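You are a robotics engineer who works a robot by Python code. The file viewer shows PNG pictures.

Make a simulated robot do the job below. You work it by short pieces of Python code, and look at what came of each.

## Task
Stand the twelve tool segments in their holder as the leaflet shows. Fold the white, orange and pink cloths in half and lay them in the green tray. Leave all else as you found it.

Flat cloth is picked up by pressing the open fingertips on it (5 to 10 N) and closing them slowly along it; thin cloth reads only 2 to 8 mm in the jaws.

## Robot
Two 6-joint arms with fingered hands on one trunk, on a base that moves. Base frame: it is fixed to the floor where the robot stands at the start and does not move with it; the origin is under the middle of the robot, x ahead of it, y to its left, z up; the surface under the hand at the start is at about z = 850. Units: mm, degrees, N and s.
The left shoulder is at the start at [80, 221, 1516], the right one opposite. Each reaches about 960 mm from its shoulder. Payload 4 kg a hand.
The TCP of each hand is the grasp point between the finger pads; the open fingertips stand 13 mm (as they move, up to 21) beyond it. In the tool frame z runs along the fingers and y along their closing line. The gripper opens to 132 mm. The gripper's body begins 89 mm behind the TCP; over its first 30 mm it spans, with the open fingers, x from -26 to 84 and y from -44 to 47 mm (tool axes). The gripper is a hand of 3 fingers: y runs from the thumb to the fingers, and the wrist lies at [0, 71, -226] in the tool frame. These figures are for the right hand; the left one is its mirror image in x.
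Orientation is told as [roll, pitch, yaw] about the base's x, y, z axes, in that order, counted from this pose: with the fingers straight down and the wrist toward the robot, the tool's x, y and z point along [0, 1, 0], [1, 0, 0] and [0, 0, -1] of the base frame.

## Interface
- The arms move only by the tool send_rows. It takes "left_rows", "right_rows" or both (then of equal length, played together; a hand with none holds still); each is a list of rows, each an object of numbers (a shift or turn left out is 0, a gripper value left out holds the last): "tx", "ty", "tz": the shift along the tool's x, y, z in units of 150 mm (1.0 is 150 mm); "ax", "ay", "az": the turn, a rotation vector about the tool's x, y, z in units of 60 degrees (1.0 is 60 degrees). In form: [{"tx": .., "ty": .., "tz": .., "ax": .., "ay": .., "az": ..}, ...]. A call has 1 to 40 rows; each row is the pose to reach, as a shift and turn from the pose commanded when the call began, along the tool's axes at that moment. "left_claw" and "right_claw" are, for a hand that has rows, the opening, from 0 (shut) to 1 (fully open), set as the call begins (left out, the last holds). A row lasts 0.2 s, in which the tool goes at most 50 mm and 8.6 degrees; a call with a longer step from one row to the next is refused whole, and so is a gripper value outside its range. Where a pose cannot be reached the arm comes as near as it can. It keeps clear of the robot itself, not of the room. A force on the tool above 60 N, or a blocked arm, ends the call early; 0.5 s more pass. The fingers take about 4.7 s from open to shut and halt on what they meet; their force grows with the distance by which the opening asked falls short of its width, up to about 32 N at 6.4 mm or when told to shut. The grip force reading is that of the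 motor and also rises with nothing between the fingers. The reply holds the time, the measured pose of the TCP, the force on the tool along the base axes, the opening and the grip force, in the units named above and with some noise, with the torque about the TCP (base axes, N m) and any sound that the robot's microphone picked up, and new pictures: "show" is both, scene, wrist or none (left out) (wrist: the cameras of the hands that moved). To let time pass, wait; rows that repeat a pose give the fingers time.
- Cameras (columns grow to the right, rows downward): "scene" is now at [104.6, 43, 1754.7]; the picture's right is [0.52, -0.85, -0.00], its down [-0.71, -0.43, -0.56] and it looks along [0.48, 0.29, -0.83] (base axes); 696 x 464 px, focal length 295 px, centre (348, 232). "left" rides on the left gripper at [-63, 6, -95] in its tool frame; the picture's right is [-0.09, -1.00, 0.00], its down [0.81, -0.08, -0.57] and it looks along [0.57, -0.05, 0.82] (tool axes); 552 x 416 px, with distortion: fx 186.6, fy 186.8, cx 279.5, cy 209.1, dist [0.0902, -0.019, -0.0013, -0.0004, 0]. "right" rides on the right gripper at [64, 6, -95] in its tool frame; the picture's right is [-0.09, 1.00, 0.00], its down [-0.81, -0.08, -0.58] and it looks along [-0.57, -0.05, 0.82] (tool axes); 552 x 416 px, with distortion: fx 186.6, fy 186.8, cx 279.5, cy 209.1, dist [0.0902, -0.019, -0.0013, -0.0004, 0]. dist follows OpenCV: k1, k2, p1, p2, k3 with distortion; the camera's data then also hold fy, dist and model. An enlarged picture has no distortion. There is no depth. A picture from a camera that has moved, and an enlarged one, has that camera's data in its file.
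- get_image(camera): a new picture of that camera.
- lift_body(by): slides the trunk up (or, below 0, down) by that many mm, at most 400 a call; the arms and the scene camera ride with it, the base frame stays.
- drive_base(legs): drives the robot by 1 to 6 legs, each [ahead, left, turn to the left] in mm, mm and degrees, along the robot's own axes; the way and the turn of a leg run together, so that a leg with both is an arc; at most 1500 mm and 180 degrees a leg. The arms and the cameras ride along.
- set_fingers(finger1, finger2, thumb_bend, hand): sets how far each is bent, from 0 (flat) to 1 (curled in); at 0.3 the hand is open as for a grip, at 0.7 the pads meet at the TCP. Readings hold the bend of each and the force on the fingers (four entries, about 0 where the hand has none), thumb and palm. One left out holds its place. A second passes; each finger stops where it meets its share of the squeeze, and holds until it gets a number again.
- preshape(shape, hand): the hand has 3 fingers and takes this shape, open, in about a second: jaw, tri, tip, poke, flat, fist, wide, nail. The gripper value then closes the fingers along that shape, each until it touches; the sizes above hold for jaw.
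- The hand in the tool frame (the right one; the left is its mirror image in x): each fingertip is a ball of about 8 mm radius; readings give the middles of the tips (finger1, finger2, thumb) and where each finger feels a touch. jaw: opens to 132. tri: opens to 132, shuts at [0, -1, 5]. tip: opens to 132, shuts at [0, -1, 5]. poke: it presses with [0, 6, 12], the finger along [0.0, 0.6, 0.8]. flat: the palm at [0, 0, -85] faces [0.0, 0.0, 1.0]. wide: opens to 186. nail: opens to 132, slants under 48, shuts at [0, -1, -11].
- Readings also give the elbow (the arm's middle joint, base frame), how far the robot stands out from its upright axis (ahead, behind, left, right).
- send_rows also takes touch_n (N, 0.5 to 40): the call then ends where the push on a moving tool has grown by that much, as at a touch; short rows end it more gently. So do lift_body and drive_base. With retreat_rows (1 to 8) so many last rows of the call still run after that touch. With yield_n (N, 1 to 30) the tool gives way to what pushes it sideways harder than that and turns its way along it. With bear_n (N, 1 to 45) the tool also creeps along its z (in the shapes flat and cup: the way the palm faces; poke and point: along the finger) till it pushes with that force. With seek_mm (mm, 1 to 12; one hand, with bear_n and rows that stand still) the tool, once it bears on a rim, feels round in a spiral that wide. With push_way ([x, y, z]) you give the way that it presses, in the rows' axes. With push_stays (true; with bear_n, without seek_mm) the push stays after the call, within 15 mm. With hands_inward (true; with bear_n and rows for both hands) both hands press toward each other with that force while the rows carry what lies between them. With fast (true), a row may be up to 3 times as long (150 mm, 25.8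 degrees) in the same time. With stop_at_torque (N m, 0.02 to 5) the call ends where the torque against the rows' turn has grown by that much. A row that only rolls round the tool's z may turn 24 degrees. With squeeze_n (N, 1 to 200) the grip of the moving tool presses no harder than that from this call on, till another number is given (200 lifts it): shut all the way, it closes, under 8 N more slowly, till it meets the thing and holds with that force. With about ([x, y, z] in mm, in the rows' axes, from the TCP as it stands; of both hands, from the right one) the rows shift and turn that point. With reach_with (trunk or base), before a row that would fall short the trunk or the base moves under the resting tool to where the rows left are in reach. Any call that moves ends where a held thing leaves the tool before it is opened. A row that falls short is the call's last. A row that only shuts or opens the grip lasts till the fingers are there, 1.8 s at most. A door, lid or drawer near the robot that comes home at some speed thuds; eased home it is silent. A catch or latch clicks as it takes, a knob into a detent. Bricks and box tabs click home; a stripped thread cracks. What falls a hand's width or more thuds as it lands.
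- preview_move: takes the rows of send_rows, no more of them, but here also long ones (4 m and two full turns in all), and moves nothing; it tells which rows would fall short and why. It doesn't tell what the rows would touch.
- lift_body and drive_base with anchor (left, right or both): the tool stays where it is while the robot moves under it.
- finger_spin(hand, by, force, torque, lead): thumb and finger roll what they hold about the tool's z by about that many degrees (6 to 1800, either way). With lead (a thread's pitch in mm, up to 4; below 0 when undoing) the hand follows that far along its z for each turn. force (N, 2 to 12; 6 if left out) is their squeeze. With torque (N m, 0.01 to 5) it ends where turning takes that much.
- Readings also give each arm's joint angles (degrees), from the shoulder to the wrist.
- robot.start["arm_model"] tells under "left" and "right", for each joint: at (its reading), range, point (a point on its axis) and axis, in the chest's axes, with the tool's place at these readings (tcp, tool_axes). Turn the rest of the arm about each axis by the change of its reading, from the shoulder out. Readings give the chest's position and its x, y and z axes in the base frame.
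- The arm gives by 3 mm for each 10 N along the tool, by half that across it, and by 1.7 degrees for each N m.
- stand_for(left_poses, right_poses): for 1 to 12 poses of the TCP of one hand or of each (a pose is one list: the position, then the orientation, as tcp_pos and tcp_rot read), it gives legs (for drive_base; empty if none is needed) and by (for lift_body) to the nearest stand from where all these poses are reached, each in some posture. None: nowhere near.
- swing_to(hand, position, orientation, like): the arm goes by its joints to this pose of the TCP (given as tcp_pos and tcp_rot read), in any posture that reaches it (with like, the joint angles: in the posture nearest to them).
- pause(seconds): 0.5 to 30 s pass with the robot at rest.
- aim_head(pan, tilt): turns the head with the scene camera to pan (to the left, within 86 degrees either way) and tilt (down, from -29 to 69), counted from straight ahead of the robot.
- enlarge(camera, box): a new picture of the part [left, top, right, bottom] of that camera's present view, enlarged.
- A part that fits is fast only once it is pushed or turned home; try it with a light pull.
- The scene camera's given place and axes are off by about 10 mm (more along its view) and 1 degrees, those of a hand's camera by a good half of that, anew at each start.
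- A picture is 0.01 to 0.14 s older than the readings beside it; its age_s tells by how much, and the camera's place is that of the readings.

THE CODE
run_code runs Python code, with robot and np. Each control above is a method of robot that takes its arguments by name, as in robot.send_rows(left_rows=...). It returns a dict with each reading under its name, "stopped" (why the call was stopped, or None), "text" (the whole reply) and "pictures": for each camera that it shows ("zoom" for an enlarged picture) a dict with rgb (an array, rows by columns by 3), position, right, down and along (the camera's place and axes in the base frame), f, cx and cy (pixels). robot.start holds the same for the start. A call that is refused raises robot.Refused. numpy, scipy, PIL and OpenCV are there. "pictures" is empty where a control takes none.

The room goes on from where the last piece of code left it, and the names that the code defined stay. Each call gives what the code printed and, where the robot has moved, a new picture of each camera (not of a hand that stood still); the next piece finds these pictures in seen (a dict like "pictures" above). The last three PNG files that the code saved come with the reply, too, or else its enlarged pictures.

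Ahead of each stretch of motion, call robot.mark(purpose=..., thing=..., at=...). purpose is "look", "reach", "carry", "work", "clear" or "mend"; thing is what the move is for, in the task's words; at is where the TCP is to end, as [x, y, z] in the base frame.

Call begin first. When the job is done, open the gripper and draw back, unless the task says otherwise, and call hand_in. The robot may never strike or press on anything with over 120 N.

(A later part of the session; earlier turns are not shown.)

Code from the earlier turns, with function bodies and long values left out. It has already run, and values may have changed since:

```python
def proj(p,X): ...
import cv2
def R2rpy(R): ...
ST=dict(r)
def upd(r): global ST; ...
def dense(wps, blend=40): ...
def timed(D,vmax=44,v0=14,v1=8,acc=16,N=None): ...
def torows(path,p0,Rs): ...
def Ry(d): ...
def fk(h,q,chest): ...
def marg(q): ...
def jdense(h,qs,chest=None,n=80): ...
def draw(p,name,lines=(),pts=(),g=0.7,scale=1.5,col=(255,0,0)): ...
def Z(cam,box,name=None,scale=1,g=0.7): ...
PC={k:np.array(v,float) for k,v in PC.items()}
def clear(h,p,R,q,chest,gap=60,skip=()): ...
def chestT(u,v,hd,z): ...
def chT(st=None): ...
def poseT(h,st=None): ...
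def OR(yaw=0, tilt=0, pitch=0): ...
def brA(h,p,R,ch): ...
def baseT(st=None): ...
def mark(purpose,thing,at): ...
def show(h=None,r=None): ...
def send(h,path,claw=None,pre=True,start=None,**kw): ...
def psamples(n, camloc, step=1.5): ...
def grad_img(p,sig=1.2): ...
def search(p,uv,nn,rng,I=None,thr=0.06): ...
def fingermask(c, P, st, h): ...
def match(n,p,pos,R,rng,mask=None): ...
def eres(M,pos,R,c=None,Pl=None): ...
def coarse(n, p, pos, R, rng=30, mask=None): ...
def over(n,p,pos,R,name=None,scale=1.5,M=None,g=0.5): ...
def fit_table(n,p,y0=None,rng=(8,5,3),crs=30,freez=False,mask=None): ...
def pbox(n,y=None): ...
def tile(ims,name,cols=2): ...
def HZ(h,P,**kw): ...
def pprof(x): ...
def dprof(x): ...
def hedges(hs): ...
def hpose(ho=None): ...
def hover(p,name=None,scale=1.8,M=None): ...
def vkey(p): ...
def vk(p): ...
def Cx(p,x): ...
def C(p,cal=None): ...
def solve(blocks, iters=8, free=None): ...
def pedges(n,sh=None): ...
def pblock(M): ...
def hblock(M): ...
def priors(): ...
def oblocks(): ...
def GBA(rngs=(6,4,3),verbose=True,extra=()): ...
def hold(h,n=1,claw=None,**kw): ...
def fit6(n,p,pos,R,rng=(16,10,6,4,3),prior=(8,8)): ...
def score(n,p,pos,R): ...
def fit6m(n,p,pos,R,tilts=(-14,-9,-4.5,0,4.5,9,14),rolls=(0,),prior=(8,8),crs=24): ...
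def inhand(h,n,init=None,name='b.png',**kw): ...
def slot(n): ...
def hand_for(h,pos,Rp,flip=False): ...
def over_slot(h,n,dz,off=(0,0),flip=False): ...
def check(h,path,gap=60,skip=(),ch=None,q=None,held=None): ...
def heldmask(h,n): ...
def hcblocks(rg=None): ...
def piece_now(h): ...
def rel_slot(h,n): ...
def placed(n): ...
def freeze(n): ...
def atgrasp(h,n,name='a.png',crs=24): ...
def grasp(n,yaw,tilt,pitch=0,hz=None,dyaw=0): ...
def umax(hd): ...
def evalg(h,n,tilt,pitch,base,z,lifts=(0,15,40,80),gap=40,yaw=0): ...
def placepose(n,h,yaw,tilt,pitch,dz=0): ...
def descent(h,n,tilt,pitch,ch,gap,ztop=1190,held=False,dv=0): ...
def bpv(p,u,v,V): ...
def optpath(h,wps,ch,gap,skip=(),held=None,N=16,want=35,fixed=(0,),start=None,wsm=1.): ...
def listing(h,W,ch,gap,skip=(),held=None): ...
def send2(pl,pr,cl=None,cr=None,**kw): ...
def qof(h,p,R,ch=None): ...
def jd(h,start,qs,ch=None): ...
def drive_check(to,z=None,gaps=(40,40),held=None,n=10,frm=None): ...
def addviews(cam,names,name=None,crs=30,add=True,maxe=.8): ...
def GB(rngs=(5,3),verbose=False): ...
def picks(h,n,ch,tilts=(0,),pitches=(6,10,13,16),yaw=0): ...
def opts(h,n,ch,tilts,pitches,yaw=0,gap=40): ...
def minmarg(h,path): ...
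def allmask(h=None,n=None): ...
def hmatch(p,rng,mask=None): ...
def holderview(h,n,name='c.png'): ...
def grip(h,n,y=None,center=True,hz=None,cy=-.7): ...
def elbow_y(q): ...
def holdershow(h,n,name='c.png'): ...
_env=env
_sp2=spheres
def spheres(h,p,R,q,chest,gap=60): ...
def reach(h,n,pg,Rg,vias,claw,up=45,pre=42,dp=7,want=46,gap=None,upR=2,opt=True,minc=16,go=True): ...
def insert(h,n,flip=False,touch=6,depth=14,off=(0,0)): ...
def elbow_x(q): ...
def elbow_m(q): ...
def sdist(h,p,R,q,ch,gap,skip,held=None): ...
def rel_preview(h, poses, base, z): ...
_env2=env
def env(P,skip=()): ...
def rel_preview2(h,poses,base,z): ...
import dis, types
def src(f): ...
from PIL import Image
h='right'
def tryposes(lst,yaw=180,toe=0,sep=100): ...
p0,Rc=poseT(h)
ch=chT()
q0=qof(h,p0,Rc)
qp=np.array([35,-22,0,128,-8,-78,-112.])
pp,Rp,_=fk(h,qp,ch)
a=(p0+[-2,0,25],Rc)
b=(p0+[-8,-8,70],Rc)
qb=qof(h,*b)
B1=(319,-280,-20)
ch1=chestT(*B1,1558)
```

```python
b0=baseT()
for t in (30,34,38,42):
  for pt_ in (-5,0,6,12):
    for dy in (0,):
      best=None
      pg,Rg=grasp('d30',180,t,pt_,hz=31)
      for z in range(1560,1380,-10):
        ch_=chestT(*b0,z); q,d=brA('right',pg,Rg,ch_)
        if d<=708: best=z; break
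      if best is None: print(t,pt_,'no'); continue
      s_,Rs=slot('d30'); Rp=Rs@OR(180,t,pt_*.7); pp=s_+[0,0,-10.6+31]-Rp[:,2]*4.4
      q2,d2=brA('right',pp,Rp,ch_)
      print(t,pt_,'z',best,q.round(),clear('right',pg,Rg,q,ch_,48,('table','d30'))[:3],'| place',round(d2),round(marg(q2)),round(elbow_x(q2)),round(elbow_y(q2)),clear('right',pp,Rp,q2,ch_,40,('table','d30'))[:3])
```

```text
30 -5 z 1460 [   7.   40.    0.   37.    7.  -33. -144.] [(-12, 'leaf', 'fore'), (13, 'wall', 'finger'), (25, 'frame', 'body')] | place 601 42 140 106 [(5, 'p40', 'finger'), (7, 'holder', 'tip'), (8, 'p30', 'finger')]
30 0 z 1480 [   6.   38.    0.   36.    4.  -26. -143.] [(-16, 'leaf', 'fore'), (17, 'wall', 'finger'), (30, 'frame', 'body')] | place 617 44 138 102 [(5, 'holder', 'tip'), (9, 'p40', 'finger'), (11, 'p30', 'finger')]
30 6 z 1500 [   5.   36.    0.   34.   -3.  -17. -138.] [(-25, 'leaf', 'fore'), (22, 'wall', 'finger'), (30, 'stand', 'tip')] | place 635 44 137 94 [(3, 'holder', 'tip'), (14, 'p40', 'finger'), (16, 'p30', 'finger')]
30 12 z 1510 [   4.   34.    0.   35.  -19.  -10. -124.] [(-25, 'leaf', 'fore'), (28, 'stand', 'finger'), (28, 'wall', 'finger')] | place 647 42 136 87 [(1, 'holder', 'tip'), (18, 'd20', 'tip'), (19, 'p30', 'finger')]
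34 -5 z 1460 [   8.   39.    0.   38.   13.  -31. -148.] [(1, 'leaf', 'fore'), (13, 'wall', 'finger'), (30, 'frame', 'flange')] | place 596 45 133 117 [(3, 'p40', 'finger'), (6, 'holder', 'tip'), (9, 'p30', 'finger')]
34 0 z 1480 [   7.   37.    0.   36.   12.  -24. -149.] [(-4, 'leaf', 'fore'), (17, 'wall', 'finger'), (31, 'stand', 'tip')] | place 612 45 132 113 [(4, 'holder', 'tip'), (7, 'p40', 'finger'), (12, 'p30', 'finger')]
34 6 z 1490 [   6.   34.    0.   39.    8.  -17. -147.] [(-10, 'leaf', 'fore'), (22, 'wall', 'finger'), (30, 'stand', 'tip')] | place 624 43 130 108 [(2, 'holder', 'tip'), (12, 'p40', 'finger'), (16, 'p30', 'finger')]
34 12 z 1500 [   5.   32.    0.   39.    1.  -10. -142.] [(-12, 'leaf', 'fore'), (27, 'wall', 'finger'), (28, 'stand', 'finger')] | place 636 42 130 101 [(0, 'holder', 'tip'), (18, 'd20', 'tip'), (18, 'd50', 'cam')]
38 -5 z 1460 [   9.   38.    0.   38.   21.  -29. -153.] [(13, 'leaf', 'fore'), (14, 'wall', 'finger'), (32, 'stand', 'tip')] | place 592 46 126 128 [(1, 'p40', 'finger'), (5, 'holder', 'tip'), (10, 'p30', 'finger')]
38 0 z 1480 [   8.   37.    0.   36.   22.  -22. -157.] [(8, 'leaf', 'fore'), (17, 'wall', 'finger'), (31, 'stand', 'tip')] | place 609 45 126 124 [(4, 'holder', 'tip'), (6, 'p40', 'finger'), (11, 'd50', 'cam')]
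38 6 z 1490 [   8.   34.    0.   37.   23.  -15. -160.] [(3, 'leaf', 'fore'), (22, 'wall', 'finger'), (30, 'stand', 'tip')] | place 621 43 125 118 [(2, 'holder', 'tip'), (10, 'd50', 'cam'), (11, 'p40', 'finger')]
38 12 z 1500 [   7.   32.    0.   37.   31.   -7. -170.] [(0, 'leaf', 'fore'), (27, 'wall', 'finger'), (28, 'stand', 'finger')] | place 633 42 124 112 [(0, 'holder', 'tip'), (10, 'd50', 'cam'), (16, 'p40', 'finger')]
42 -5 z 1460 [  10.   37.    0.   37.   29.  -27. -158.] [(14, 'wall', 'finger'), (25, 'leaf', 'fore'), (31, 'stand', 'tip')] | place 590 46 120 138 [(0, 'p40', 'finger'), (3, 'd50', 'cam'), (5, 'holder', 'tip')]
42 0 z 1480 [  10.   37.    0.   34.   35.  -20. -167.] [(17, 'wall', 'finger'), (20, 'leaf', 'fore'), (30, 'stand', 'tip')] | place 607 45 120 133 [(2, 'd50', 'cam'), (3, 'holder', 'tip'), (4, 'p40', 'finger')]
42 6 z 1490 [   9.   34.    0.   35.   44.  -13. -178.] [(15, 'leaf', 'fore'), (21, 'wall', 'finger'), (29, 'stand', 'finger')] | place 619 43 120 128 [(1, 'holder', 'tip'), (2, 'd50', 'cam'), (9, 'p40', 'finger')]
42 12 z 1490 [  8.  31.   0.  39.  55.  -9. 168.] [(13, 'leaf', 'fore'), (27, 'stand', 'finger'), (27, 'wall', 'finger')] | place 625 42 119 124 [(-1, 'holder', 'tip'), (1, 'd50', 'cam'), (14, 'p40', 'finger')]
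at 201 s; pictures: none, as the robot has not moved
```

```python
hl='left'
pg30,Rg30=grasp('d30',0,0,16.5,hz=31)
L0=(np.array([780,-350,1000.]),OR(0,0,35))
print(brA(hl,*L0,ch1))
wps=[L0,(np.array([950,-350,950.]),OR(0,0,26)),(np.array([1020,-270,935.]),OR(0,0,24)),(pg30+[-2,0,42],OR(0,0,18))]
W=optpath(hl,wps,ch1,48,skip=('table',),N=14,want=42)
listing(hl,W,ch1,48,skip=('table',))
```

```text
(array([ -26.50144706,   -5.41615526,    0.        ,  109.14708123,    3.79520221, -107.1427926 ,   47.51319039]), np.float64(478.2983878758209))
[ 780. -350. 1000.] [  0. -35.   0.] d 478 m 8 [(75, 'leaf', 'tip'), (96, 'tray', 'tip')] 
[ 812. -350.  990.] [  0. -35.   2.] d 503 m 10 [(66, 'leaf', 'tip'), (87, 'tray', 'tip')] 
[ 843. -350.  981.] [  1. -35.   4.] d 529 m 11 [(61, 'leaf', 'finger'), (79, 'tray', 'tip')] 
[ 873. -348.  973.] [  2. -34.   5.] d 556 m 11 [(61, 'leaf', 'finger'), (73, 'tray', 'tip')] 
[ 901. -346.  967.] [  3. -32.   6.] d 582 m 11 [(61, 'leaf', 'finger'), (67, 'tray', 'tip')] 
[ 927. -341.  961.] [  5. -30.   6.] d 607 m 12 [(48, 'leaf', 'block'), (61, 'tray', 'tip')] 
[ 952. -335.  957.] [  6. -28.   6.] d 631 m 12 [(40, 'leaf', 'block'), (54, 'tray', 'tip')] 
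[ 974. -325.  953.] [  7. -26.   7.] d 651 m 13 [(37, 'leaf', 'block'), (47, 'tray', 'tip')] 
[ 993. -311.  950.] [  7. -25.   7.] d 666 m 13 [(39, 'leaf', 'block'), (41, 'tray', 'tip')] 
[1008. -294.  948.] [  7. -23.   6.] d 676 m 14 [(39, 'leaf', 'flange'), (39, 'tray', 'tip')] 
[1018. -272.  946.] [  6. -22.   6.] d 680 m 14 [(35, 'leaf', 'flange'), (40, 'frame', 'finger')] 
[1024. -246.  943.] [  5. -22.   5.] d 678 m 13 [(35, 'leaf', 'flange'), (36, 'frame', 'wrist')] 
[1027. -216.  941.] [  3. -21.   4.] d 674 m 12 [(34, 'frame', 'wrist'), (36, 'leaf', 'fore')] 
[1028. -182.  937.] [  1. -20.   2.] d 675 m 12 [(32, 'stand', 'finger'), (33, 'd30', 'tip')] 
[1027. -143.  928.] [  0. -18.   0.] d 680 m 12 [(19, 'd30', 'tip'), (32, 'leaf', 'fore')]
at 201 s; pictures: none, as the robot has not moved
```

```python
W30=W
qL0=brA(hl,*L0,ch1)[0]; ch=chT()
pl0,Rl0=poseT(hl); ql0=qof(hl,pl0,Rl0)
print(fk(hl,qL0,ch)[0].round())
p0,Rc=poseT('right')
D=dense([(p0,Rc),a,b],15)+jdense('right',[qb,[-50,5,0,100,-35,-75,-80],[0,-10,0,125,-15,-78,-110],qp],ch)[1:]
PR=[(p0,Rc)]+timed(D,v0=8,v1=10,acc=10)
DL=jdense(hl,[ql0,[20,-15,0,122,-6,-100,0],qL0],ch)
PL=timed(DL,v0=8,v1=8,acc=10); print(len(PR),len(PL))
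def armdist(PL,PR,ch,gl=50,gr=50):
    out=[]
    n=max(len(PL),len(PR)); PL=PL+[PL[-1]]*(n-len(PL)); PR=PR+[PR[-1]]*(n-len(PR))
    for (pl,Rl),(pr,Rr) in zip(PL,PR):
        n1,A,ra=spheres('left',pl,Rl,qof('left',pl,Rl,ch),ch,gl); n2,B_,rb=spheres('right',pr,Rr,qof('right',pr,Rr,ch),ch,gr)
        d=np.linalg.norm(A[:,None]-B_[None],axis=2)-ra[:,None]-rb[None]; i,j=np.unravel_index(d.argmin(),d.shape); out.append((round(d.min()),n1[i],n2[j]))
    return out
for k in (3,5,7):
    PL2=[(pl0,Rl0)]*k+PL
    print(k,[x[0] for x in armdist(PL2,PR,ch)])
Qs=check(hl,PL,50); print([round(elbow_m(q)) for q in Qs]); print([tuple(p.round().astype(int).tolist()) for p,R in PL])
```

```text
[578. -66. 999.]
22 17
3 [79, 80, 81, 85, 111, 141, 172, 202, 229, 239, 241, 243, 244, 244, 244, 243, 243, 251, 265, 272, 262, 255]
5 [79, 80, 81, 81, 100, 125, 151, 178, 207, 230, 251, 269, 283, 294, 301, 304, 303, 297, 286, 273, 262, 255]
7 [79, 80, 81, 81, 100, 121, 140, 162, 185, 206, 227, 247, 264, 277, 287, 292, 294, 291, 283, 273, 263, 256, 255, 255]
left n 17 dmax 478 margin 7.9 qend [ -27.   -5.    0.  109.    4. -107.   48.] min [ -27.  -21.    0.  109.  -16. -107.  -56.] max [ 67.  -5.   0. 124.   4. -96.  48.] maxstep 8.0
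  clear [(49, 'p50', 'tip', 16), (52, 'p60', 'tip', 16), (55, 'p40', 'tip', 13), (65, 'p30', 'tip', 12), (78, 'p20', 'tip', 11), (86, 'd20', 'tip', 10), (90, 'p80', 'finger', 16)]
[-14, -11, -5, 4, 14, 25, 37, 49, 60, 70, 79, 83, 84, 84, 82, 81, 80]
[(146, 147, 1011), (164, 157, 1013), (192, 169, 1017), (229, 180, 1021), (270, 186, 1024), (312, 186, 1027), (353, 179, 1028), (392, 166, 1027), (430, 148, 1026), (464, 124, 1023), (495, 97, 1020), (521, 65, 1016), (544, 30, 1011), (560, -5, 1007), (570, -33, 1003), (575, -54, 1001), (578, -66, 999)]
at 201 s; pictures: none, as the robot has not moved
```

```python
PL2=[(pl0,Rl0)]*4+PL
mark('clear','die 20',PR[-1][0])
r=send2(PL2,PR,cl=0.36,cr=0.32)
print([l for l in r['text'].split('\n') if 'out' in l.lower()][:3])
l,c=drive_check(B1,gaps=(48,42))
```

```text
t 206.5 stopped None base [ 255.1 -400.    34.5] chestz 1558.0
left [ 578.5  -67.7 1000.4] z [ 0.335  0.469 -0.817] y [0.471 0.668 0.576] F [-1.6  0.2 -0.4] M [-0.04 -0.19 -0.09] gap 47.6 grip 0.0 q [ -26.   -6.    0.  109.    4. -107.   48.]
right [ 755.8 -487.1 1034.1] z [ 0.168  0.482 -0.86 ] y [-0.522  0.783  0.337] F [0.5 0.7 0.4] M [-0.08  0.11 -0.04] gap 41.5 grip 0.1 q [  35.  -22.    0.  128.   -8.  -78. -112.]
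["left joints allow a turn about the tool's z of: [20.0, -120.0]", "right joints allow a turn about the tool's z of: [50.0, -20.0]", 'stands out: [500.0, 290.0, 320.0, 440.0]']
drive [ 82. 115. -54.] [(46, 'left', 'leaf', 'tip', np.float64(0.8)), (51, 'left', 'p50', 'tip', np.float64(0.0)), (53, 'left', 'p60', 'tip', np.float64(0.0)), (81, 'left', 'stand', 'tip', np.float64(0.7)), (83, 'left', 'p80', 'finger', np.float64(0.1))]
at 207 s; pictures: scene, right, left
```

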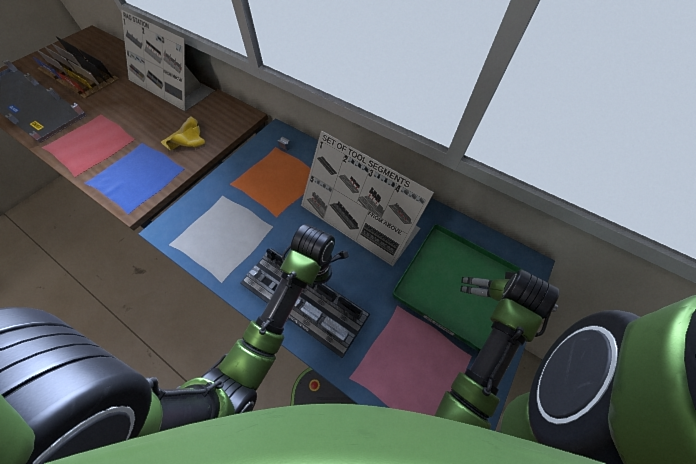

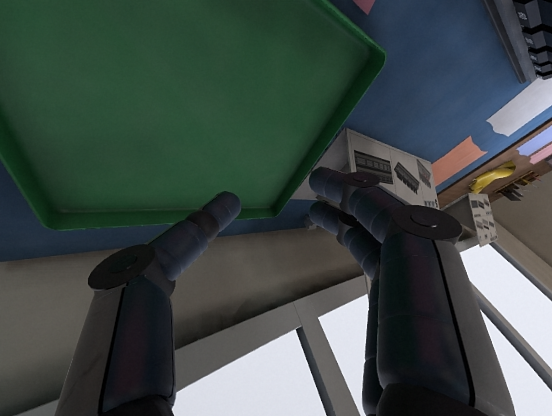

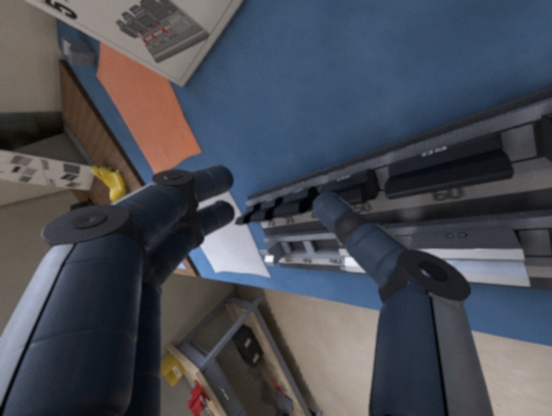

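```python
mark('reach','die 30',pg30)
r=upd(robot.drive_base(legs=[l])); show()
print(baseT(),chT()[0])
```

```text
t 209.3 stopped None base [ 319.3 -277.   -20.1] chestz 1558.0
left [ 778.7 -354.2  999.9] z [ 0.576 -0.006 -0.817] y [ 0.817 -0.003  0.576] F [-0.5  0.7 -0.5] M [-0.09 -0.09 -0.04] gap 47.6 grip 0.0 q [ -26.   -6.    0.  109.    4. -107.   48.]
right [ 537.4 -740.5 1033.7] z [ 0.49   0.139 -0.861] y [0.341 0.878 0.335] F [0.3 0.  0.3] M [ 0.02  0.06 -0.03] gap 41.5 grip 0.0 q [  35.  -22.    0.  128.   -8.  -78. -112.]
(np.float64(319.2722219763459), np.float64(-276.97806460852985), -20.1) [ 326.795918   -284.28486543 1557.99034662]
at 209 s; pictures: scene, right, left
```

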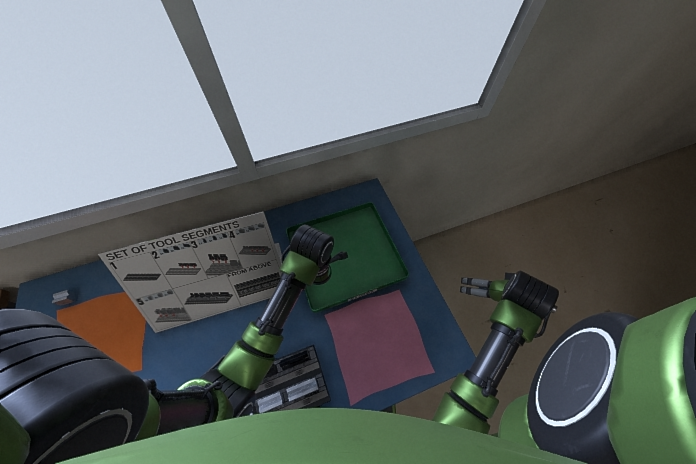

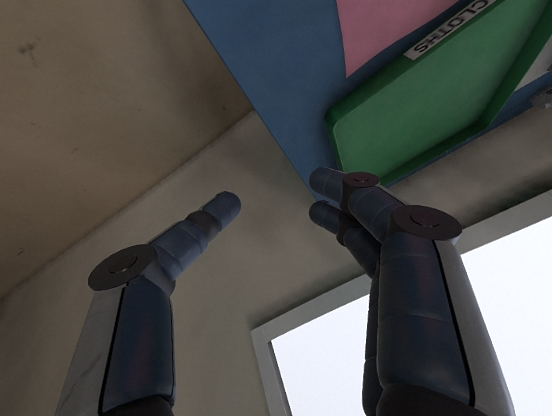

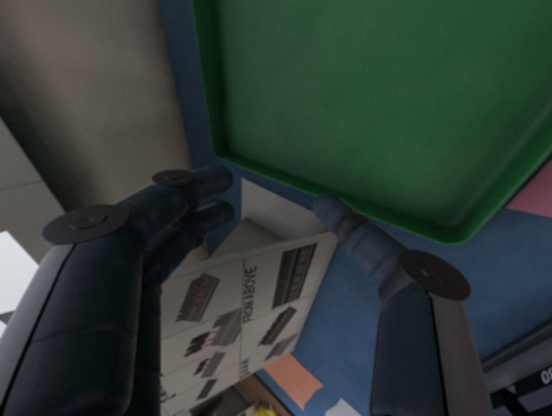

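```python
z=Z('scene',[80,140,400,353]); c=C(z)
LF=np.array([[760,-256,851],[777,163,851],[927,157,1115],[909,-264,1115],[760,-256,851]],float)
fr=lambda v,zz:[1085-.011*(v+226),v,zz]
q=np.array(ST['left_joint angles']); pl,Rl=poseT('left'); nm,P,r_=spheres('left',pl,Rl,q,chT(),48)
im=draw(c,None,lines=[LF,([fr(-600,1048),fr(300,1048)],(0,255,0)),([fr(-600,1100),fr(300,1100)],(0,255,0)),([fr(-278,1048),fr(-278,1500)],(0,255,0)),([fr(-224,1048),fr(-224,1500)],(0,255,0))],scale=1.8)
for k,Pk,rk in zip(nm,P,r_):
    uv=(proj(c,Pk)[0]+.5)*1.8; rr=rk*c['f']/((Pk-c['position'])@np.array(c['along']))*1.8
    cv2.circle(im,(int(uv[0]),int(uv[1])),int(rr),(255,255,0),1,cv2.LINE_AA)
Image.fromarray(im).save('s.png')
```

```text
at 209 s; pictures: s.png
```

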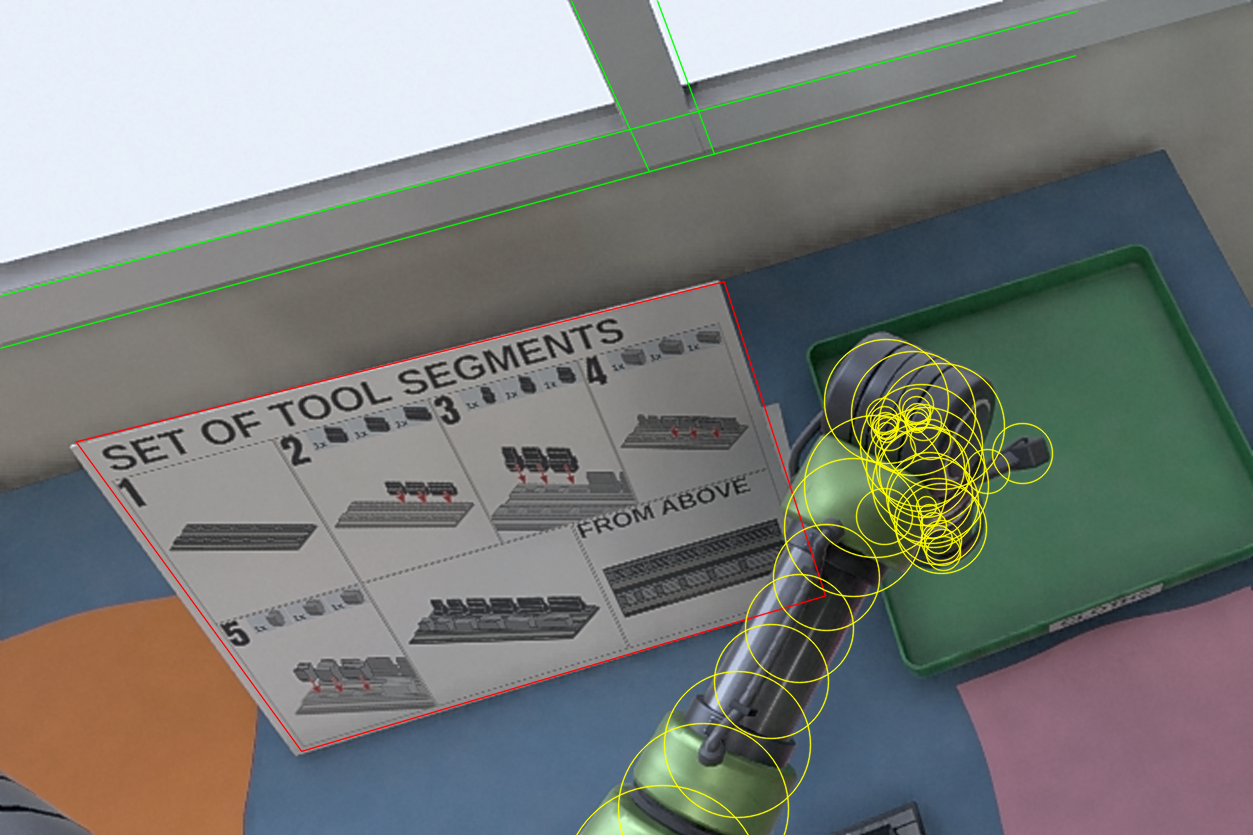

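```python
h='left'; ch=chT(); p0,Rc=poseT(h)
wps=[(p0,Rc)]+[w for w in W30[1:]]
W=optpath(h,wps,ch,48,skip=('table',),N=14,want=42)
path=timed(dense(W,20),vmax=36,v0=10,v1=5,acc=7)
Qs=check(h,path,48,skip=('table',)); print([clear(h,p,R,qof(h,p,R),ch,48,('table','d30'))[0][0] for p,R in path])
for pt_ in (16,16.5,17):
    pg,Rg=grasp('d30',0,0,pt_,hz=31); q,d=brA(h,pg,Rg,ch); print(pt_,round(d),clear(h,pg,Rg,q,ch,48,('table','d30'))[:3])
mark('reach','die 30',pg30); r=send(h,path)
y,z=atgrasp(h,'d30')
```

```text
Traceback (most recent call last):
  File "code47", line 6, in sdist
    nm,P,r_=spheres(h,p,R,q,ch,gap); D=env(P,tuple(skip)+((held,) if held else ())); out=[d-r_ for d in D.values()]; o=np.min(out,0)
                                       ~~~^^^^^^^^^^^^^^^^^^^^^^^^^^^^^^^^^^^^^^^^^
  File "code90", line 4, in env
    D=_env2(P,skip)
  File "code80", line 4, in env
    D=_env(P,skip); Q=P.copy(); Q[:,0]+=-1+.011*(P[:,1]+226)
  File "code34", line 20, in env
    D['leaf']=np.minimum(d_tri(P,LF['BR'],LF['BL'],LF['TL']),d_tri(P,LF['BR'],LF['TL'],LF['TR']))-3
                                 ~~^^^^^^
IndexError: only integers, slices (`:`), ellipsis (`...`), numpy.newaxis (`None`) and integer or boolean arrays are valid indices
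at 209 s; pictures: none, as the robot has not moved
```

```python
LF={k:np.array(v,float) for k,v in dict(BR=(760,-256,851),BL=(777,163,851),TL=(927,157,1115),TR=(909,-264,1115)).items()}
import types
mine={'fr','a','b','e','z','c','q','P','W','D','l','PR','PL','DL','L0','Qs','im','uv','rr','nm','r_','mid','best','src','qp','qb','B1','ch1','b0','hl','armdist','tryposes','k','t','g','f','d'}
def gl(code):
    s={i.argval for i in dis.get_instructions(code) if i.opname=='LOAD_GLOBAL'}
    for c_ in code.co_consts:
        if isinstance(c_,types.CodeType): s|=gl(c_)
    return s
for nm_,f_ in list(globals().items()):
    if isinstance(f_,types.FunctionType) and f_.__globals__ is globals():
        x=gl(f_.__code__)&mine
        if x: print(nm_,x)
USED=set().union(*[gl(f_.__code__) for f_ in globals().values() if isinstance(f_,types.FunctionType) and f_.__globals__ is globals()])
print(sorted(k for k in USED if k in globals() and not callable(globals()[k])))
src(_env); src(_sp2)
```

```text
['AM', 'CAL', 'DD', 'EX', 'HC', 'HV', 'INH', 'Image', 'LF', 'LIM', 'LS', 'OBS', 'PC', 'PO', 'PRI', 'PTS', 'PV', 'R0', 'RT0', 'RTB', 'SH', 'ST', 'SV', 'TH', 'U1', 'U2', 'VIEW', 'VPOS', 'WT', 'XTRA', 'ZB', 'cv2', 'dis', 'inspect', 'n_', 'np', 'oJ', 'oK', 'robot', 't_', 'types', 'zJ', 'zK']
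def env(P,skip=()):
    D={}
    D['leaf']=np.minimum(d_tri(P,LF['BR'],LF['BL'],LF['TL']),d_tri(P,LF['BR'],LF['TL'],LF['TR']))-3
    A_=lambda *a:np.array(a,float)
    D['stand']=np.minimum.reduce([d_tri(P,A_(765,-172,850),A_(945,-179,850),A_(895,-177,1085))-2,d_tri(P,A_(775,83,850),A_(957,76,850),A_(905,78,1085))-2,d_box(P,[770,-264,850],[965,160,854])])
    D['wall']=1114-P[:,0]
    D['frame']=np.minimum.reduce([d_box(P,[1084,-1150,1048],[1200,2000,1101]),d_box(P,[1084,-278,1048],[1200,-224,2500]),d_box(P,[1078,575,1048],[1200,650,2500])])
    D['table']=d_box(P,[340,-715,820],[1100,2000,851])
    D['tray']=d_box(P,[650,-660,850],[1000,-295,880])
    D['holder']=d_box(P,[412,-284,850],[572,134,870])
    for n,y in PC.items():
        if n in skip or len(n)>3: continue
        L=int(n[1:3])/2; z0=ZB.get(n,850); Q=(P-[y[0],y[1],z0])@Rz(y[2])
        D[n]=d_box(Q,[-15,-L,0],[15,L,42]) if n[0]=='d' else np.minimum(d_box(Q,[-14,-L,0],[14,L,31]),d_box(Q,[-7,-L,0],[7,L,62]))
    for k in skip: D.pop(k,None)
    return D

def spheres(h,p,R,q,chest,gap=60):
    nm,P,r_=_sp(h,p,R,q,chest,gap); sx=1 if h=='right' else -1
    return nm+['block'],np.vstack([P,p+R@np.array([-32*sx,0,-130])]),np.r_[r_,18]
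at 209 s; pictures: none, as the robot has not moved
```

```python
h='left'; ch=chT(); p0,Rc=poseT(h)
wps=[(p0,Rc)]+[w for w in W30[1:]]
W=optpath(h,wps,ch,48,skip=('table',),N=14,want=42)
path=timed(dense(W,20),vmax=36,v0=10,v1=5,acc=7)
Qs=check(h,path,48,skip=('table',)); cl=[clear(h,p,R,qof(h,p,R),ch,48,('table','d30'))[0][0] for p,R in path]; print(cl)
for pt_ in (16,16.5,17):
    pg,Rg=grasp('d30',0,0,pt_,hz=31); q,d=brA(h,pg,Rg,ch); print(pt_,round(d),clear(h,pg,Rg,q,ch,48,('table','d30'))[:3])
assert min(cl)>27
mark('reach','die 30',pg30); r=send(h,path)
y,z=atgrasp(h,'d30')
```

```text
left n 15 dmax 678 margin 8.8 qend [  16.   30.    0.   52.    2. -104.    4.] min [ -25.   -4.    0.   52.    2. -106.    4.] max [  16.   31.    0.  107.    4. -102.   47.] maxstep 10.0
  clear [(19, 'd30', 'tip', 14), (31, 'leaf', 'fore', 14), (31, 'stand', 'finger', 12), (34, 'frame', 'wrist', 10), (40, 'tray', 'tip', 8), (42, 'wall', 'finger', 13), (174, 'p60', 'fore', 1)]
[74, 69, 65, 62, 63, 46, 37, 38, 35, 35, 34, 32, 31, 32, 31]
16 712 [(17, 'frame', 'wrist'), (20, 'leaf', 'fore'), (31, 'stand', 'finger')]
16.5 710 [(18, 'leaf', 'fore'), (19, 'frame', 'wrist'), (30, 'stand', 'finger')]
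17 708 [(16, 'leaf', 'fore'), (21, 'frame', 'wrist'), (30, 'stand', 'finger')]
t 213.7 stopped None base [ 319.2 -277.1  -20.1] chestz 1558.0
left [1027.  -142.4  928.7] z [ 0.311  0.001 -0.951] y [0.951 0.003 0.311] F [-0.4  1.7 -0.6] M [-0.28 -0.07 -0.07] gap 47.6 grip 0.1 q [  16.   30.    0.   52.    2. -104.    4.]
seen [1030.3 -142.6    0.1  850.6] was [1030.3 -143.3   -0.1] e 0.27 grip point in tool [ -0.2 -11.5  45.8] tips [[-12.1, 32.5, 5.7], [12.9, 31.9, 5.0], [-0.3, -32.5, 4.2]]
at 214 s; pictures: scene, left, a.png
```

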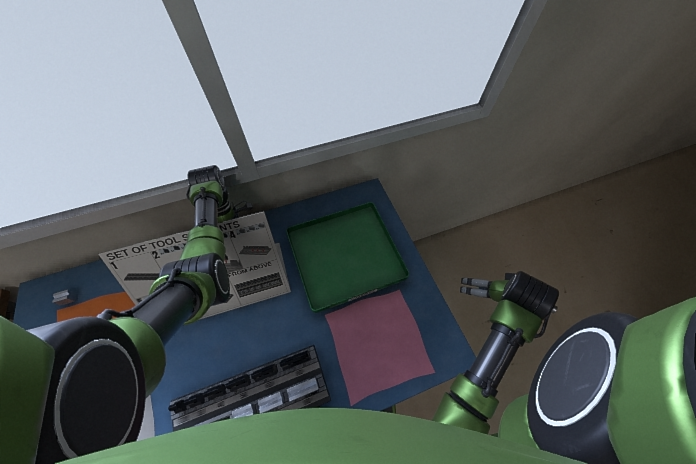

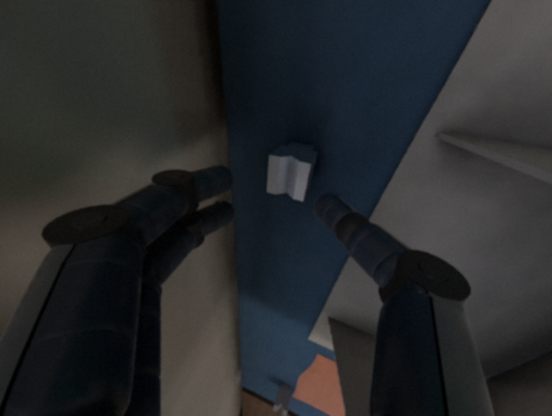

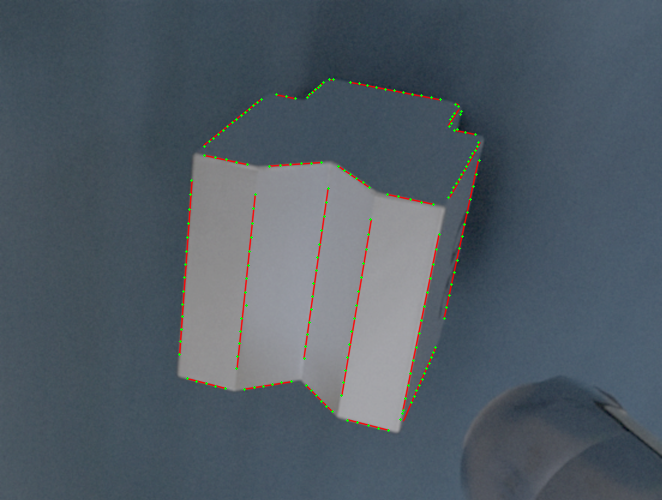

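```python
PC['d30']=y[:3].copy(); p0,Rc=poseT(h)
pg,Rg=grasp('d30',0,0,16.3,hz=30.5)
path=timed(dense([(p0,Rc),(pg+[0,0,20],OR(0,0,17)),(pg,Rg)],10),vmax=14,v0=7,v1=4,acc=4)
Qs=check(h,path,48,skip=('table',))
r=send(h,path)
y,z=atgrasp(h,'d30')
```

```text
left n 5 dmax 710 margin 12.8 qend [ 16.  37.   0.  32.   2. -92.   4.] min [  16.   31.    0.   32.    2. -102.    4.] max [ 16.  37.   0.  50.   2. -92.   4.] maxstep 5.0
  clear [(7, 'd30', 'tip', 2), (18, 'frame', 'wrist', 4), (18, 'leaf', 'fore', 4), (30, 'stand', 'finger', 4), (38, 'wall', 'finger', 3)]
t 215.1 stopped None base [ 319.2 -277.1  -20.1] chestz 1558.0
left [1029.  -142.8  884.8] z [ 0.281  0.001 -0.96 ] y [0.96  0.003 0.281] F [-0.3  0.7 -0.4] M [-0.13 -0.04 -0.02] gap 47.6 grip 0.2 q [ 16.  37.   0.  32.   2. -92.   4.]
seen [1029.9 -142.6   -0.   850.9] was [1030.3 -142.6    0.1] e 0.27 grip point in tool [0.2 0.1 3.1] tips [[-12.1, 32.5, 5.7], [12.9, 31.9, 5.0], [-0.3, -32.5, 4.2]]
at 215 s; pictures: scene, left, a.png
```

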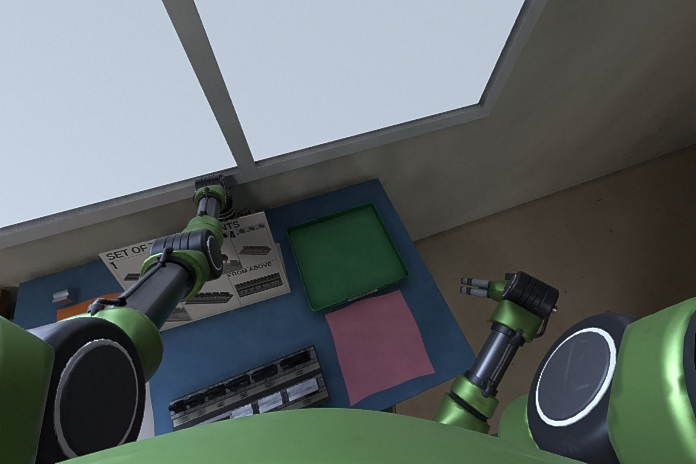

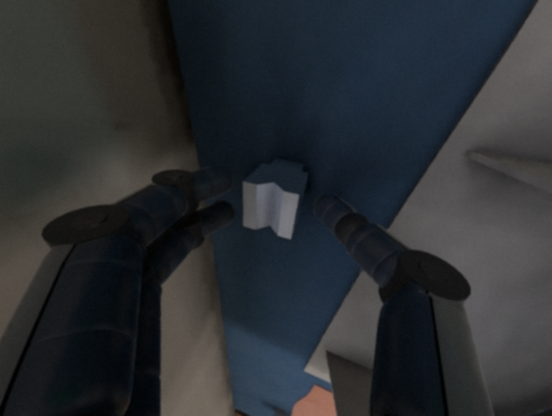

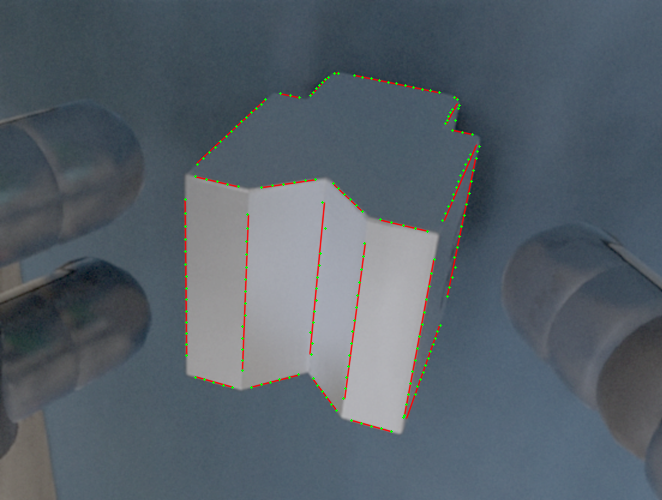

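```python
freeze('d30'); z=grip(h,'d30',y,hz=30.5,cy=-.3)
```

```text
offset [ 0.2  0.2 -0.6]
t 217.4 stopped None base [ 319.2 -277.1  -20.1] chestz 1558.0
left [1029.2 -142.8  885. ] z [ 0.281  0.001 -0.96 ] y [0.96  0.003 0.281] F [-0.4  0.6 -0.3] M [-0.11 -0.06 -0.01] gap 28.6 grip 31.7 q [ 16.  37.   0.  32.   2. -92.   4.]
  >> left_touch: [[-12.5, 17.1, 3.0], [12.2, 17.1, 2.5], [-0.2, -13.5, 4.2]]
  tips [[-11.7, 22.3, 5.5], [11.7, 22.1, 4.2], [-0.3, -19.8, 3.0]] ff [13.6, 13.4, 0.0, 0.1, 27.0, 0.0]
piece [1031.6 -142.9  852.5] rot(u,v,z) [ 0.1  -1.32  0.11] e 0.24 158 [126, 126, 126, 126, 126, 74, 32] | in tool [-0.1 -6.8 31.8] [-119.1 -119.4  -15.6]
at 217 s; pictures: scene, left, a.png
```

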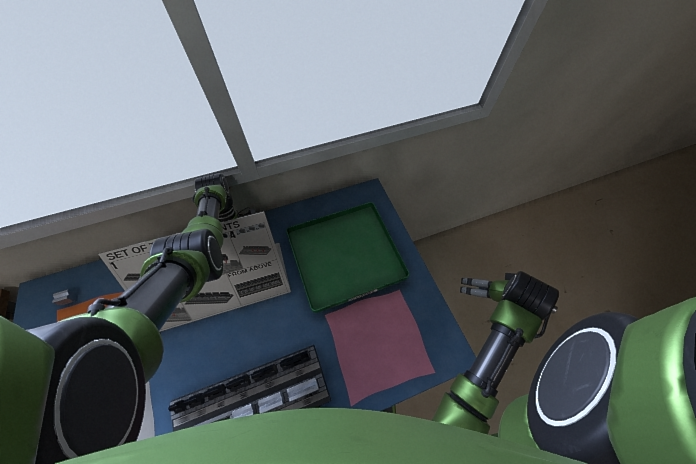

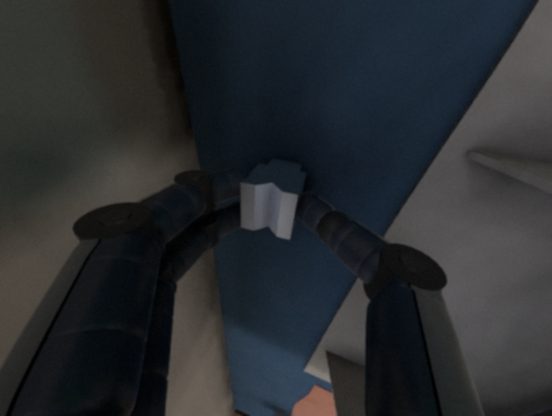

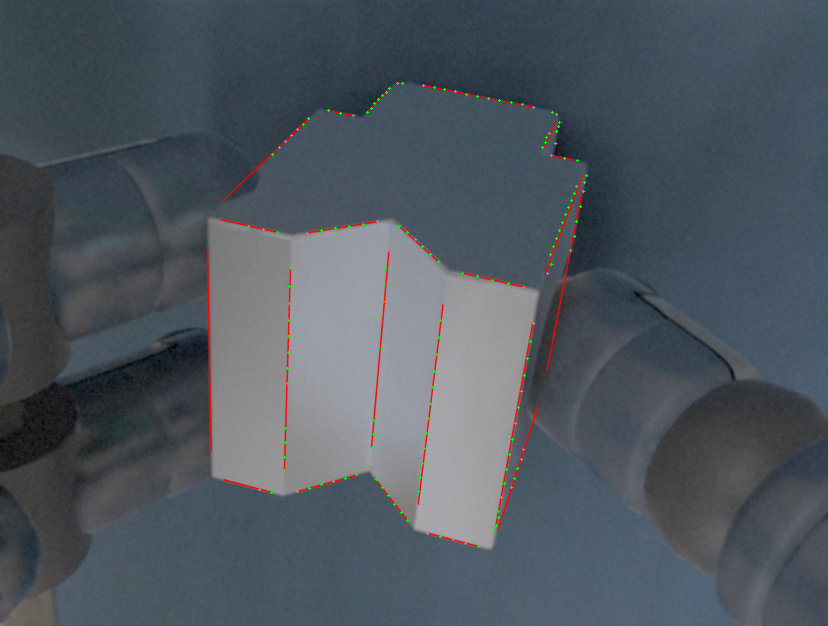

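```python
B2=(319,220,-20); p0,Rc=poseT(h); ch=chT()
def sweep(p,R,dzc=0):
    c,A=ch; c=c+[0,0,dzc]; q,d=brA(h,p,R,(c,A)); w=[]
    for dv in np.linspace(0,497,18):
        s_=np.array([0,dv,0]); w.append(clear(h,p+s_,R,q,(c+s_,A),30,('table',))[0]+(round(dv),))
    return min(w),round(marg(q))
for dzc in (0,24):
  res=[]
  for u in (1015,1022,1030,1037):
    for z_ in (930,950,970,990,1010):
        for pt_ in (16,19,22,25,28):
            w,m=sweep(np.array([u,-143,z_]),OR(0,0,pt_),dzc)
            if m>=6: res.append((w[0],u,z_,pt_,m,w))
  for x in sorted(res,reverse=True)[:5]: print(dzc,x)
for zc in (1558,1582):
    ch2=chestT(*B2,zc)
    for dz in (60,14,-11):
        e=over_slot(h,'d30',dz); q,d=brA(h,*e,ch2); print(zc,'d30',dz,q.round(),round(d),round(marg(q)),round(elbow_x(q)),round(elbow_y(q)),clear(h,*e,q,ch2,40,('table',))[:3])
    opts(h,'d40',ch2,(0,-10),(10,14,18))
```

```text
0 (29, 1037, 930, 19, 13, (29, 'wall', 'finger', 468))
0 (27, 1030, 930, 16, 10, (27, 'stand', 'finger', 205))
0 (25, 1030, 950, 19, 8, (25, 'frame', 'finger', 409))
0 (24, 1037, 930, 16, 12, (24, 'frame', 'body', 497))
0 (24, 1030, 930, 19, 12, (24, 'stand', 'finger', 234))
24 (29, 1037, 930, 19, 18, (29, 'wall', 'finger', 468))
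24 (28, 1037, 930, 22, 19, (28, 'leaf', 'fore', 292))
24 (27, 1030, 930, 16, 16, (27, 'stand', 'finger', 205))
24 (25, 1030, 950, 19, 12, (25, 'frame', 'finger', 409))
24 (24, 1037, 930, 16, 18, (24, 'frame', 'body', 497))
1558 d30 60 [-70.  -6.   0. 105.  25. -98.  94.] 498 17 74 221 [(52, 'd20', 'tip'), (54, 'p30', 'tip'), (57, 'p20', 'tip')]
1558 d30 14 [-70.  -6.   0.  97.  25. -91.  91.] 532 24 74 220 [(22, 'd20', 'tip'), (25, 'holder', 'tip'), (35, 'p30', 'finger')]
1558 d30 -11 [-70.  -5.   0.  92.  25. -87.  89.] 551 28 75 217 [(0, 'holder', 'tip'), (16, 'd20', 'tip'), (29, 'p30', 'tip')]
d40 0 10 pick m [10, 3] d 689 [(41, 'frame', 'wrist'), (71, 'wall', 'wrist')] place m [25, 19] 589 [(21, 'd50', 'tip')]
d40 0 14 pick m [11, 5] d 675 [(58, 'frame', 'wrist'), (86, 'wall', 'finger')] place m [26, 20] 588 [(21, 'd50', 'tip')]
d40 0 18 pick m [13, 8] d 662 [(74, 'frame', 'wrist'), (91, 'wall', 'finger')] place m [26, 20] 586 [(21, 'd50', 'tip')]
d40 -10 10 pick m [11, 4] d 694 [(38, 'frame', 'wrist'), (68, 'wall', 'wrist')] place m [32, 27] 566 [(20, 'p40', 'finger')]
d40 -10 14 pick m [12, 5] d 680 [(55, 'frame', 'wrist'), (84, 'wall', 'wrist')] place m [33, 27] 564 [(21, 'd50', 'tip')]
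d40 -10 18 pick m [13, 7] d 668 [(71, 'frame', 'wrist'), (90, 'wall', 'finger')] place m [33, 28] 563 [(21, 'd50', 'tip')]
1582 d30 60 [-70.  -6.   0. 101.  25. -94.  93.] 515 21 74 221 [(52, 'd20', 'tip'), (54, 'p30', 'tip'), (57, 'p20', 'tip')]
1582 d30 14 [-70.  -5.   0.  93.  25. -87.  89.] 551 28 75 217 [(22, 'd20', 'tip'), (25, 'holder', 'tip'), (35, 'p30', 'finger')]
1582 d30 -11 [-70.  -4.   0.  88.  25. -84.  87.] 570 31 77 213 [(0, 'holder', 'tip'), (16, 'd20', 'tip'), (29, 'p30', 'tip')]
d40 0 10 pick m [17, 9] d 705 [(41, 'frame', 'wrist'), (71, 'wall', 'wrist')] place m [28, 23] 607 [(21, 'd50', 'tip')]
d40 0 14 pick m [17, 10] d 691 [(58, 'frame', 'wrist'), (86, 'wall', 'finger')] place m [29, 23] 606 [(21, 'd50', 'tip')]
d40 0 18 pick m [19, 12] d 678 [(74, 'frame', 'wrist'), (91, 'wall', 'finger')] place m [30, 24] 604 [(21, 'd50', 'tip')]
d40 -10 10 pick m [18, 9] d 709 [(38, 'frame', 'wrist'), (68, 'wall', 'wrist')] place m [35, 30] 585 [(20, 'p40', 'finger')]
d40 -10 14 pick m [18, 10] d 696 [(54, 'frame', 'wrist'), (84, 'wall', 'wrist')] place m [36, 31] 583 [(21, 'd50', 'tip')]
d40 -10 18 pick m [19, 12] d 684 [(71, 'frame', 'wrist'), (90, 'wall', 'finger')] place m [37, 31] 581 [(21, 'd50', 'tip')]
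at 217 s; pictures: none, as the robot has not moved
```

```python
n='d30'
e=(np.array([1035,-143,930.]),OR(0,0,19))
path=timed(dense([(p0,Rc),(p0+[1,0,20],OR(0,0,17)),e],12),vmax=18,v0=6,v1=6,acc=5)
check(h,path,30,held=n)
mark('carry','die 30',over_slot(h,n,-11)[0]); r=send(h,path)
l,c=drive_check(B2,gaps=(30,42),held=('left',n),n=25)
```

```text
left n 5 dmax 705 margin 12.3 qend [  16.   30.    0.   51.    2. -103.    4.] min [  16.   30.    0.   36.    2. -103.    4.] max [ 16.  35.   0.  51.   2. -95.   4.] maxstep 5.0
  clear [(8, 'table*', 'held', 0), (19, 'leaf', 'fore', 0), (21, 'table', 'tip', 0), (22, 'frame', 'wrist', 0), (36, 'wall', 'finger', 4), (37, 'stand', 'finger', 0), (55, 'stand*', 'held', 0)]
t 219.3 stopped None base [ 319.2 -277.1  -20.1] chestz 1558.0
left [1034.4 -142.7  929.9] z [ 0.319  0.001 -0.948] y [ 0.948 -0.003  0.319] F [-0.2  0.8 -2.4] M [-0.15 -0.02 -0.04] gap 28.6 grip 32.5 q [  16.   31.    0.   51.    2. -103.    4.]
  >> left_touch: [[-11.6, 16.8, 3.0], [12.0, 16.9, 3.1], [-0.6, -13.9, 4.3]]
drive [-171.  467.    0.] [(26, 'left', 'stand', 'finger', np.float64(0.4)), (29, 'left', 'leaf', 'fore', np.float64(0.6)), (31, 'left', 'wall', 'finger', np.float64(1.0)), (33, 'left', 'frame', 'body', np.float64(0.8)), (46, 'held', 'table', np.float64(1.0))]
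at 219 s; pictures: scene, left
```

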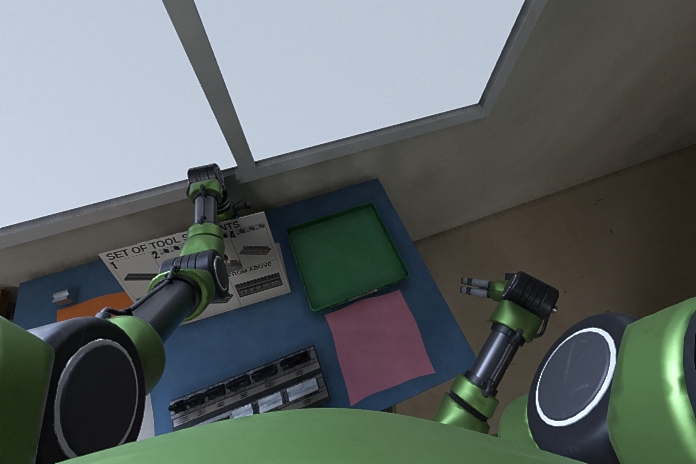

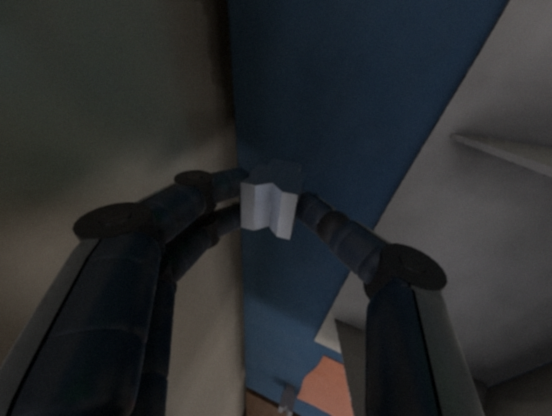

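```python
zz=Z('left',[220,230,468,416]); c=C(zz)
A_=lambda *a:np.array(a,float)
draw(c,'s.png',lines=[np.array([A_(775,83,850),A_(955,76,850),A_(894,78,1060)]),np.array([A_(965,-264,854),A_(965,160,854),A_(770,160,854)])],g=.45,scale=2)
```

```text
at 219 s; pictures: s.png
```

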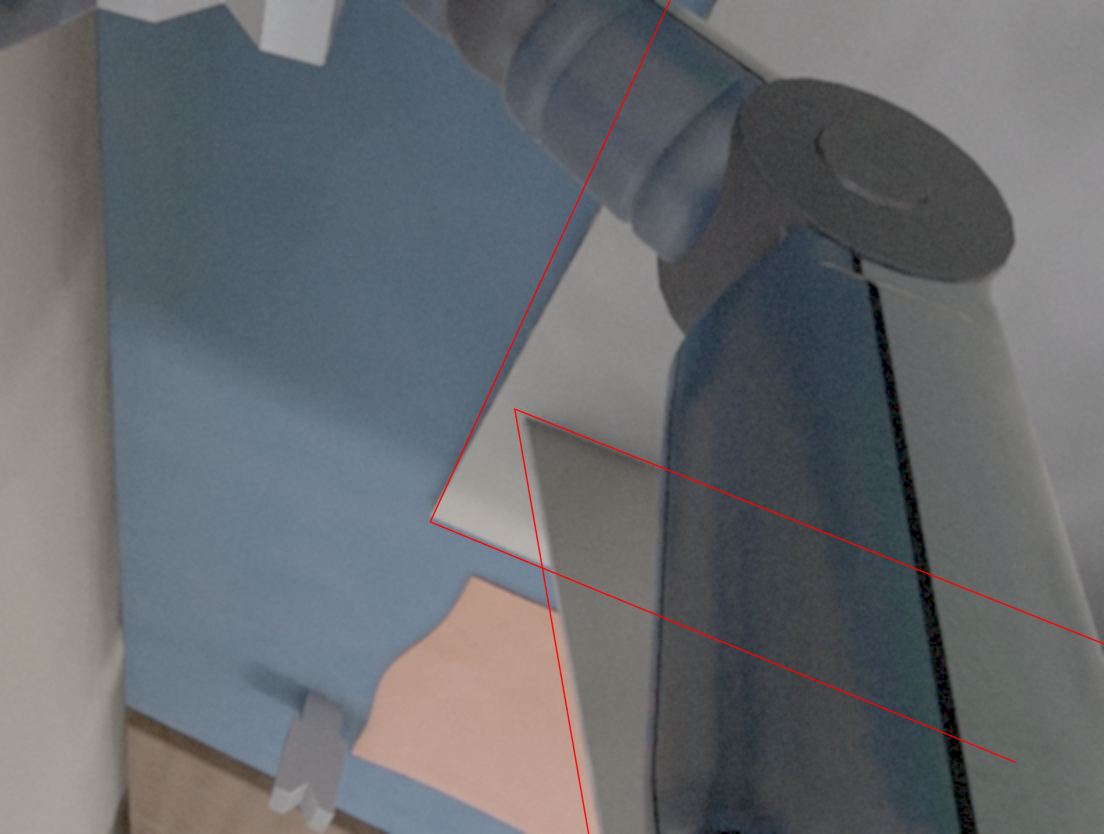

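```python
r=upd(robot.drive_base(legs=[l])); show()
print(baseT(),chT()[0])
z=inhand(h,n)
```

```text
t 223.2 stopped None base [324.3 218.  -20.3] chestz 1558.0
left [1037.9  355.   929.9] z [ 0.321  0.001 -0.947] y [ 0.947 -0.002  0.321] F [-0.6  1.3 -2.9] M [-0.22 -0.08 -0.07] gap 28.6 grip 32.5 q [  16.   31.    0.   51.    2. -103.    4.]
right [ 542.1 -242.6 1033.9] z [ 0.488  0.141 -0.861] y [0.338 0.879 0.335] F [-0.2  0.4  0.3] M [-0.04 -0.02 -0.06] gap 41.5 grip 0.1 q [  35.  -22.    0.  128.   -8.  -78. -112.]
  >> left_touch: [[-12.2, 16.1, 2.6], [12.3, 17.1, 3.8], [-0.2, -15.2, 3.5]]
(np.float64(324.3478871954552), np.float64(217.95065513056912), -20.3) [ 331.53497928  213.11708007 1557.98566926]
piece [1041.9  355.1  897.3] rot(u,v,z) [ 0.23 -4.27  0.01] e 0.29 156 [122, 122, 122, 122, 122, 122, 122] | in tool [ 0.1 -6.7 32.2] [-119.6 -119.5  -15. ]
at 223 s; pictures: scene, right, left, b.png
```

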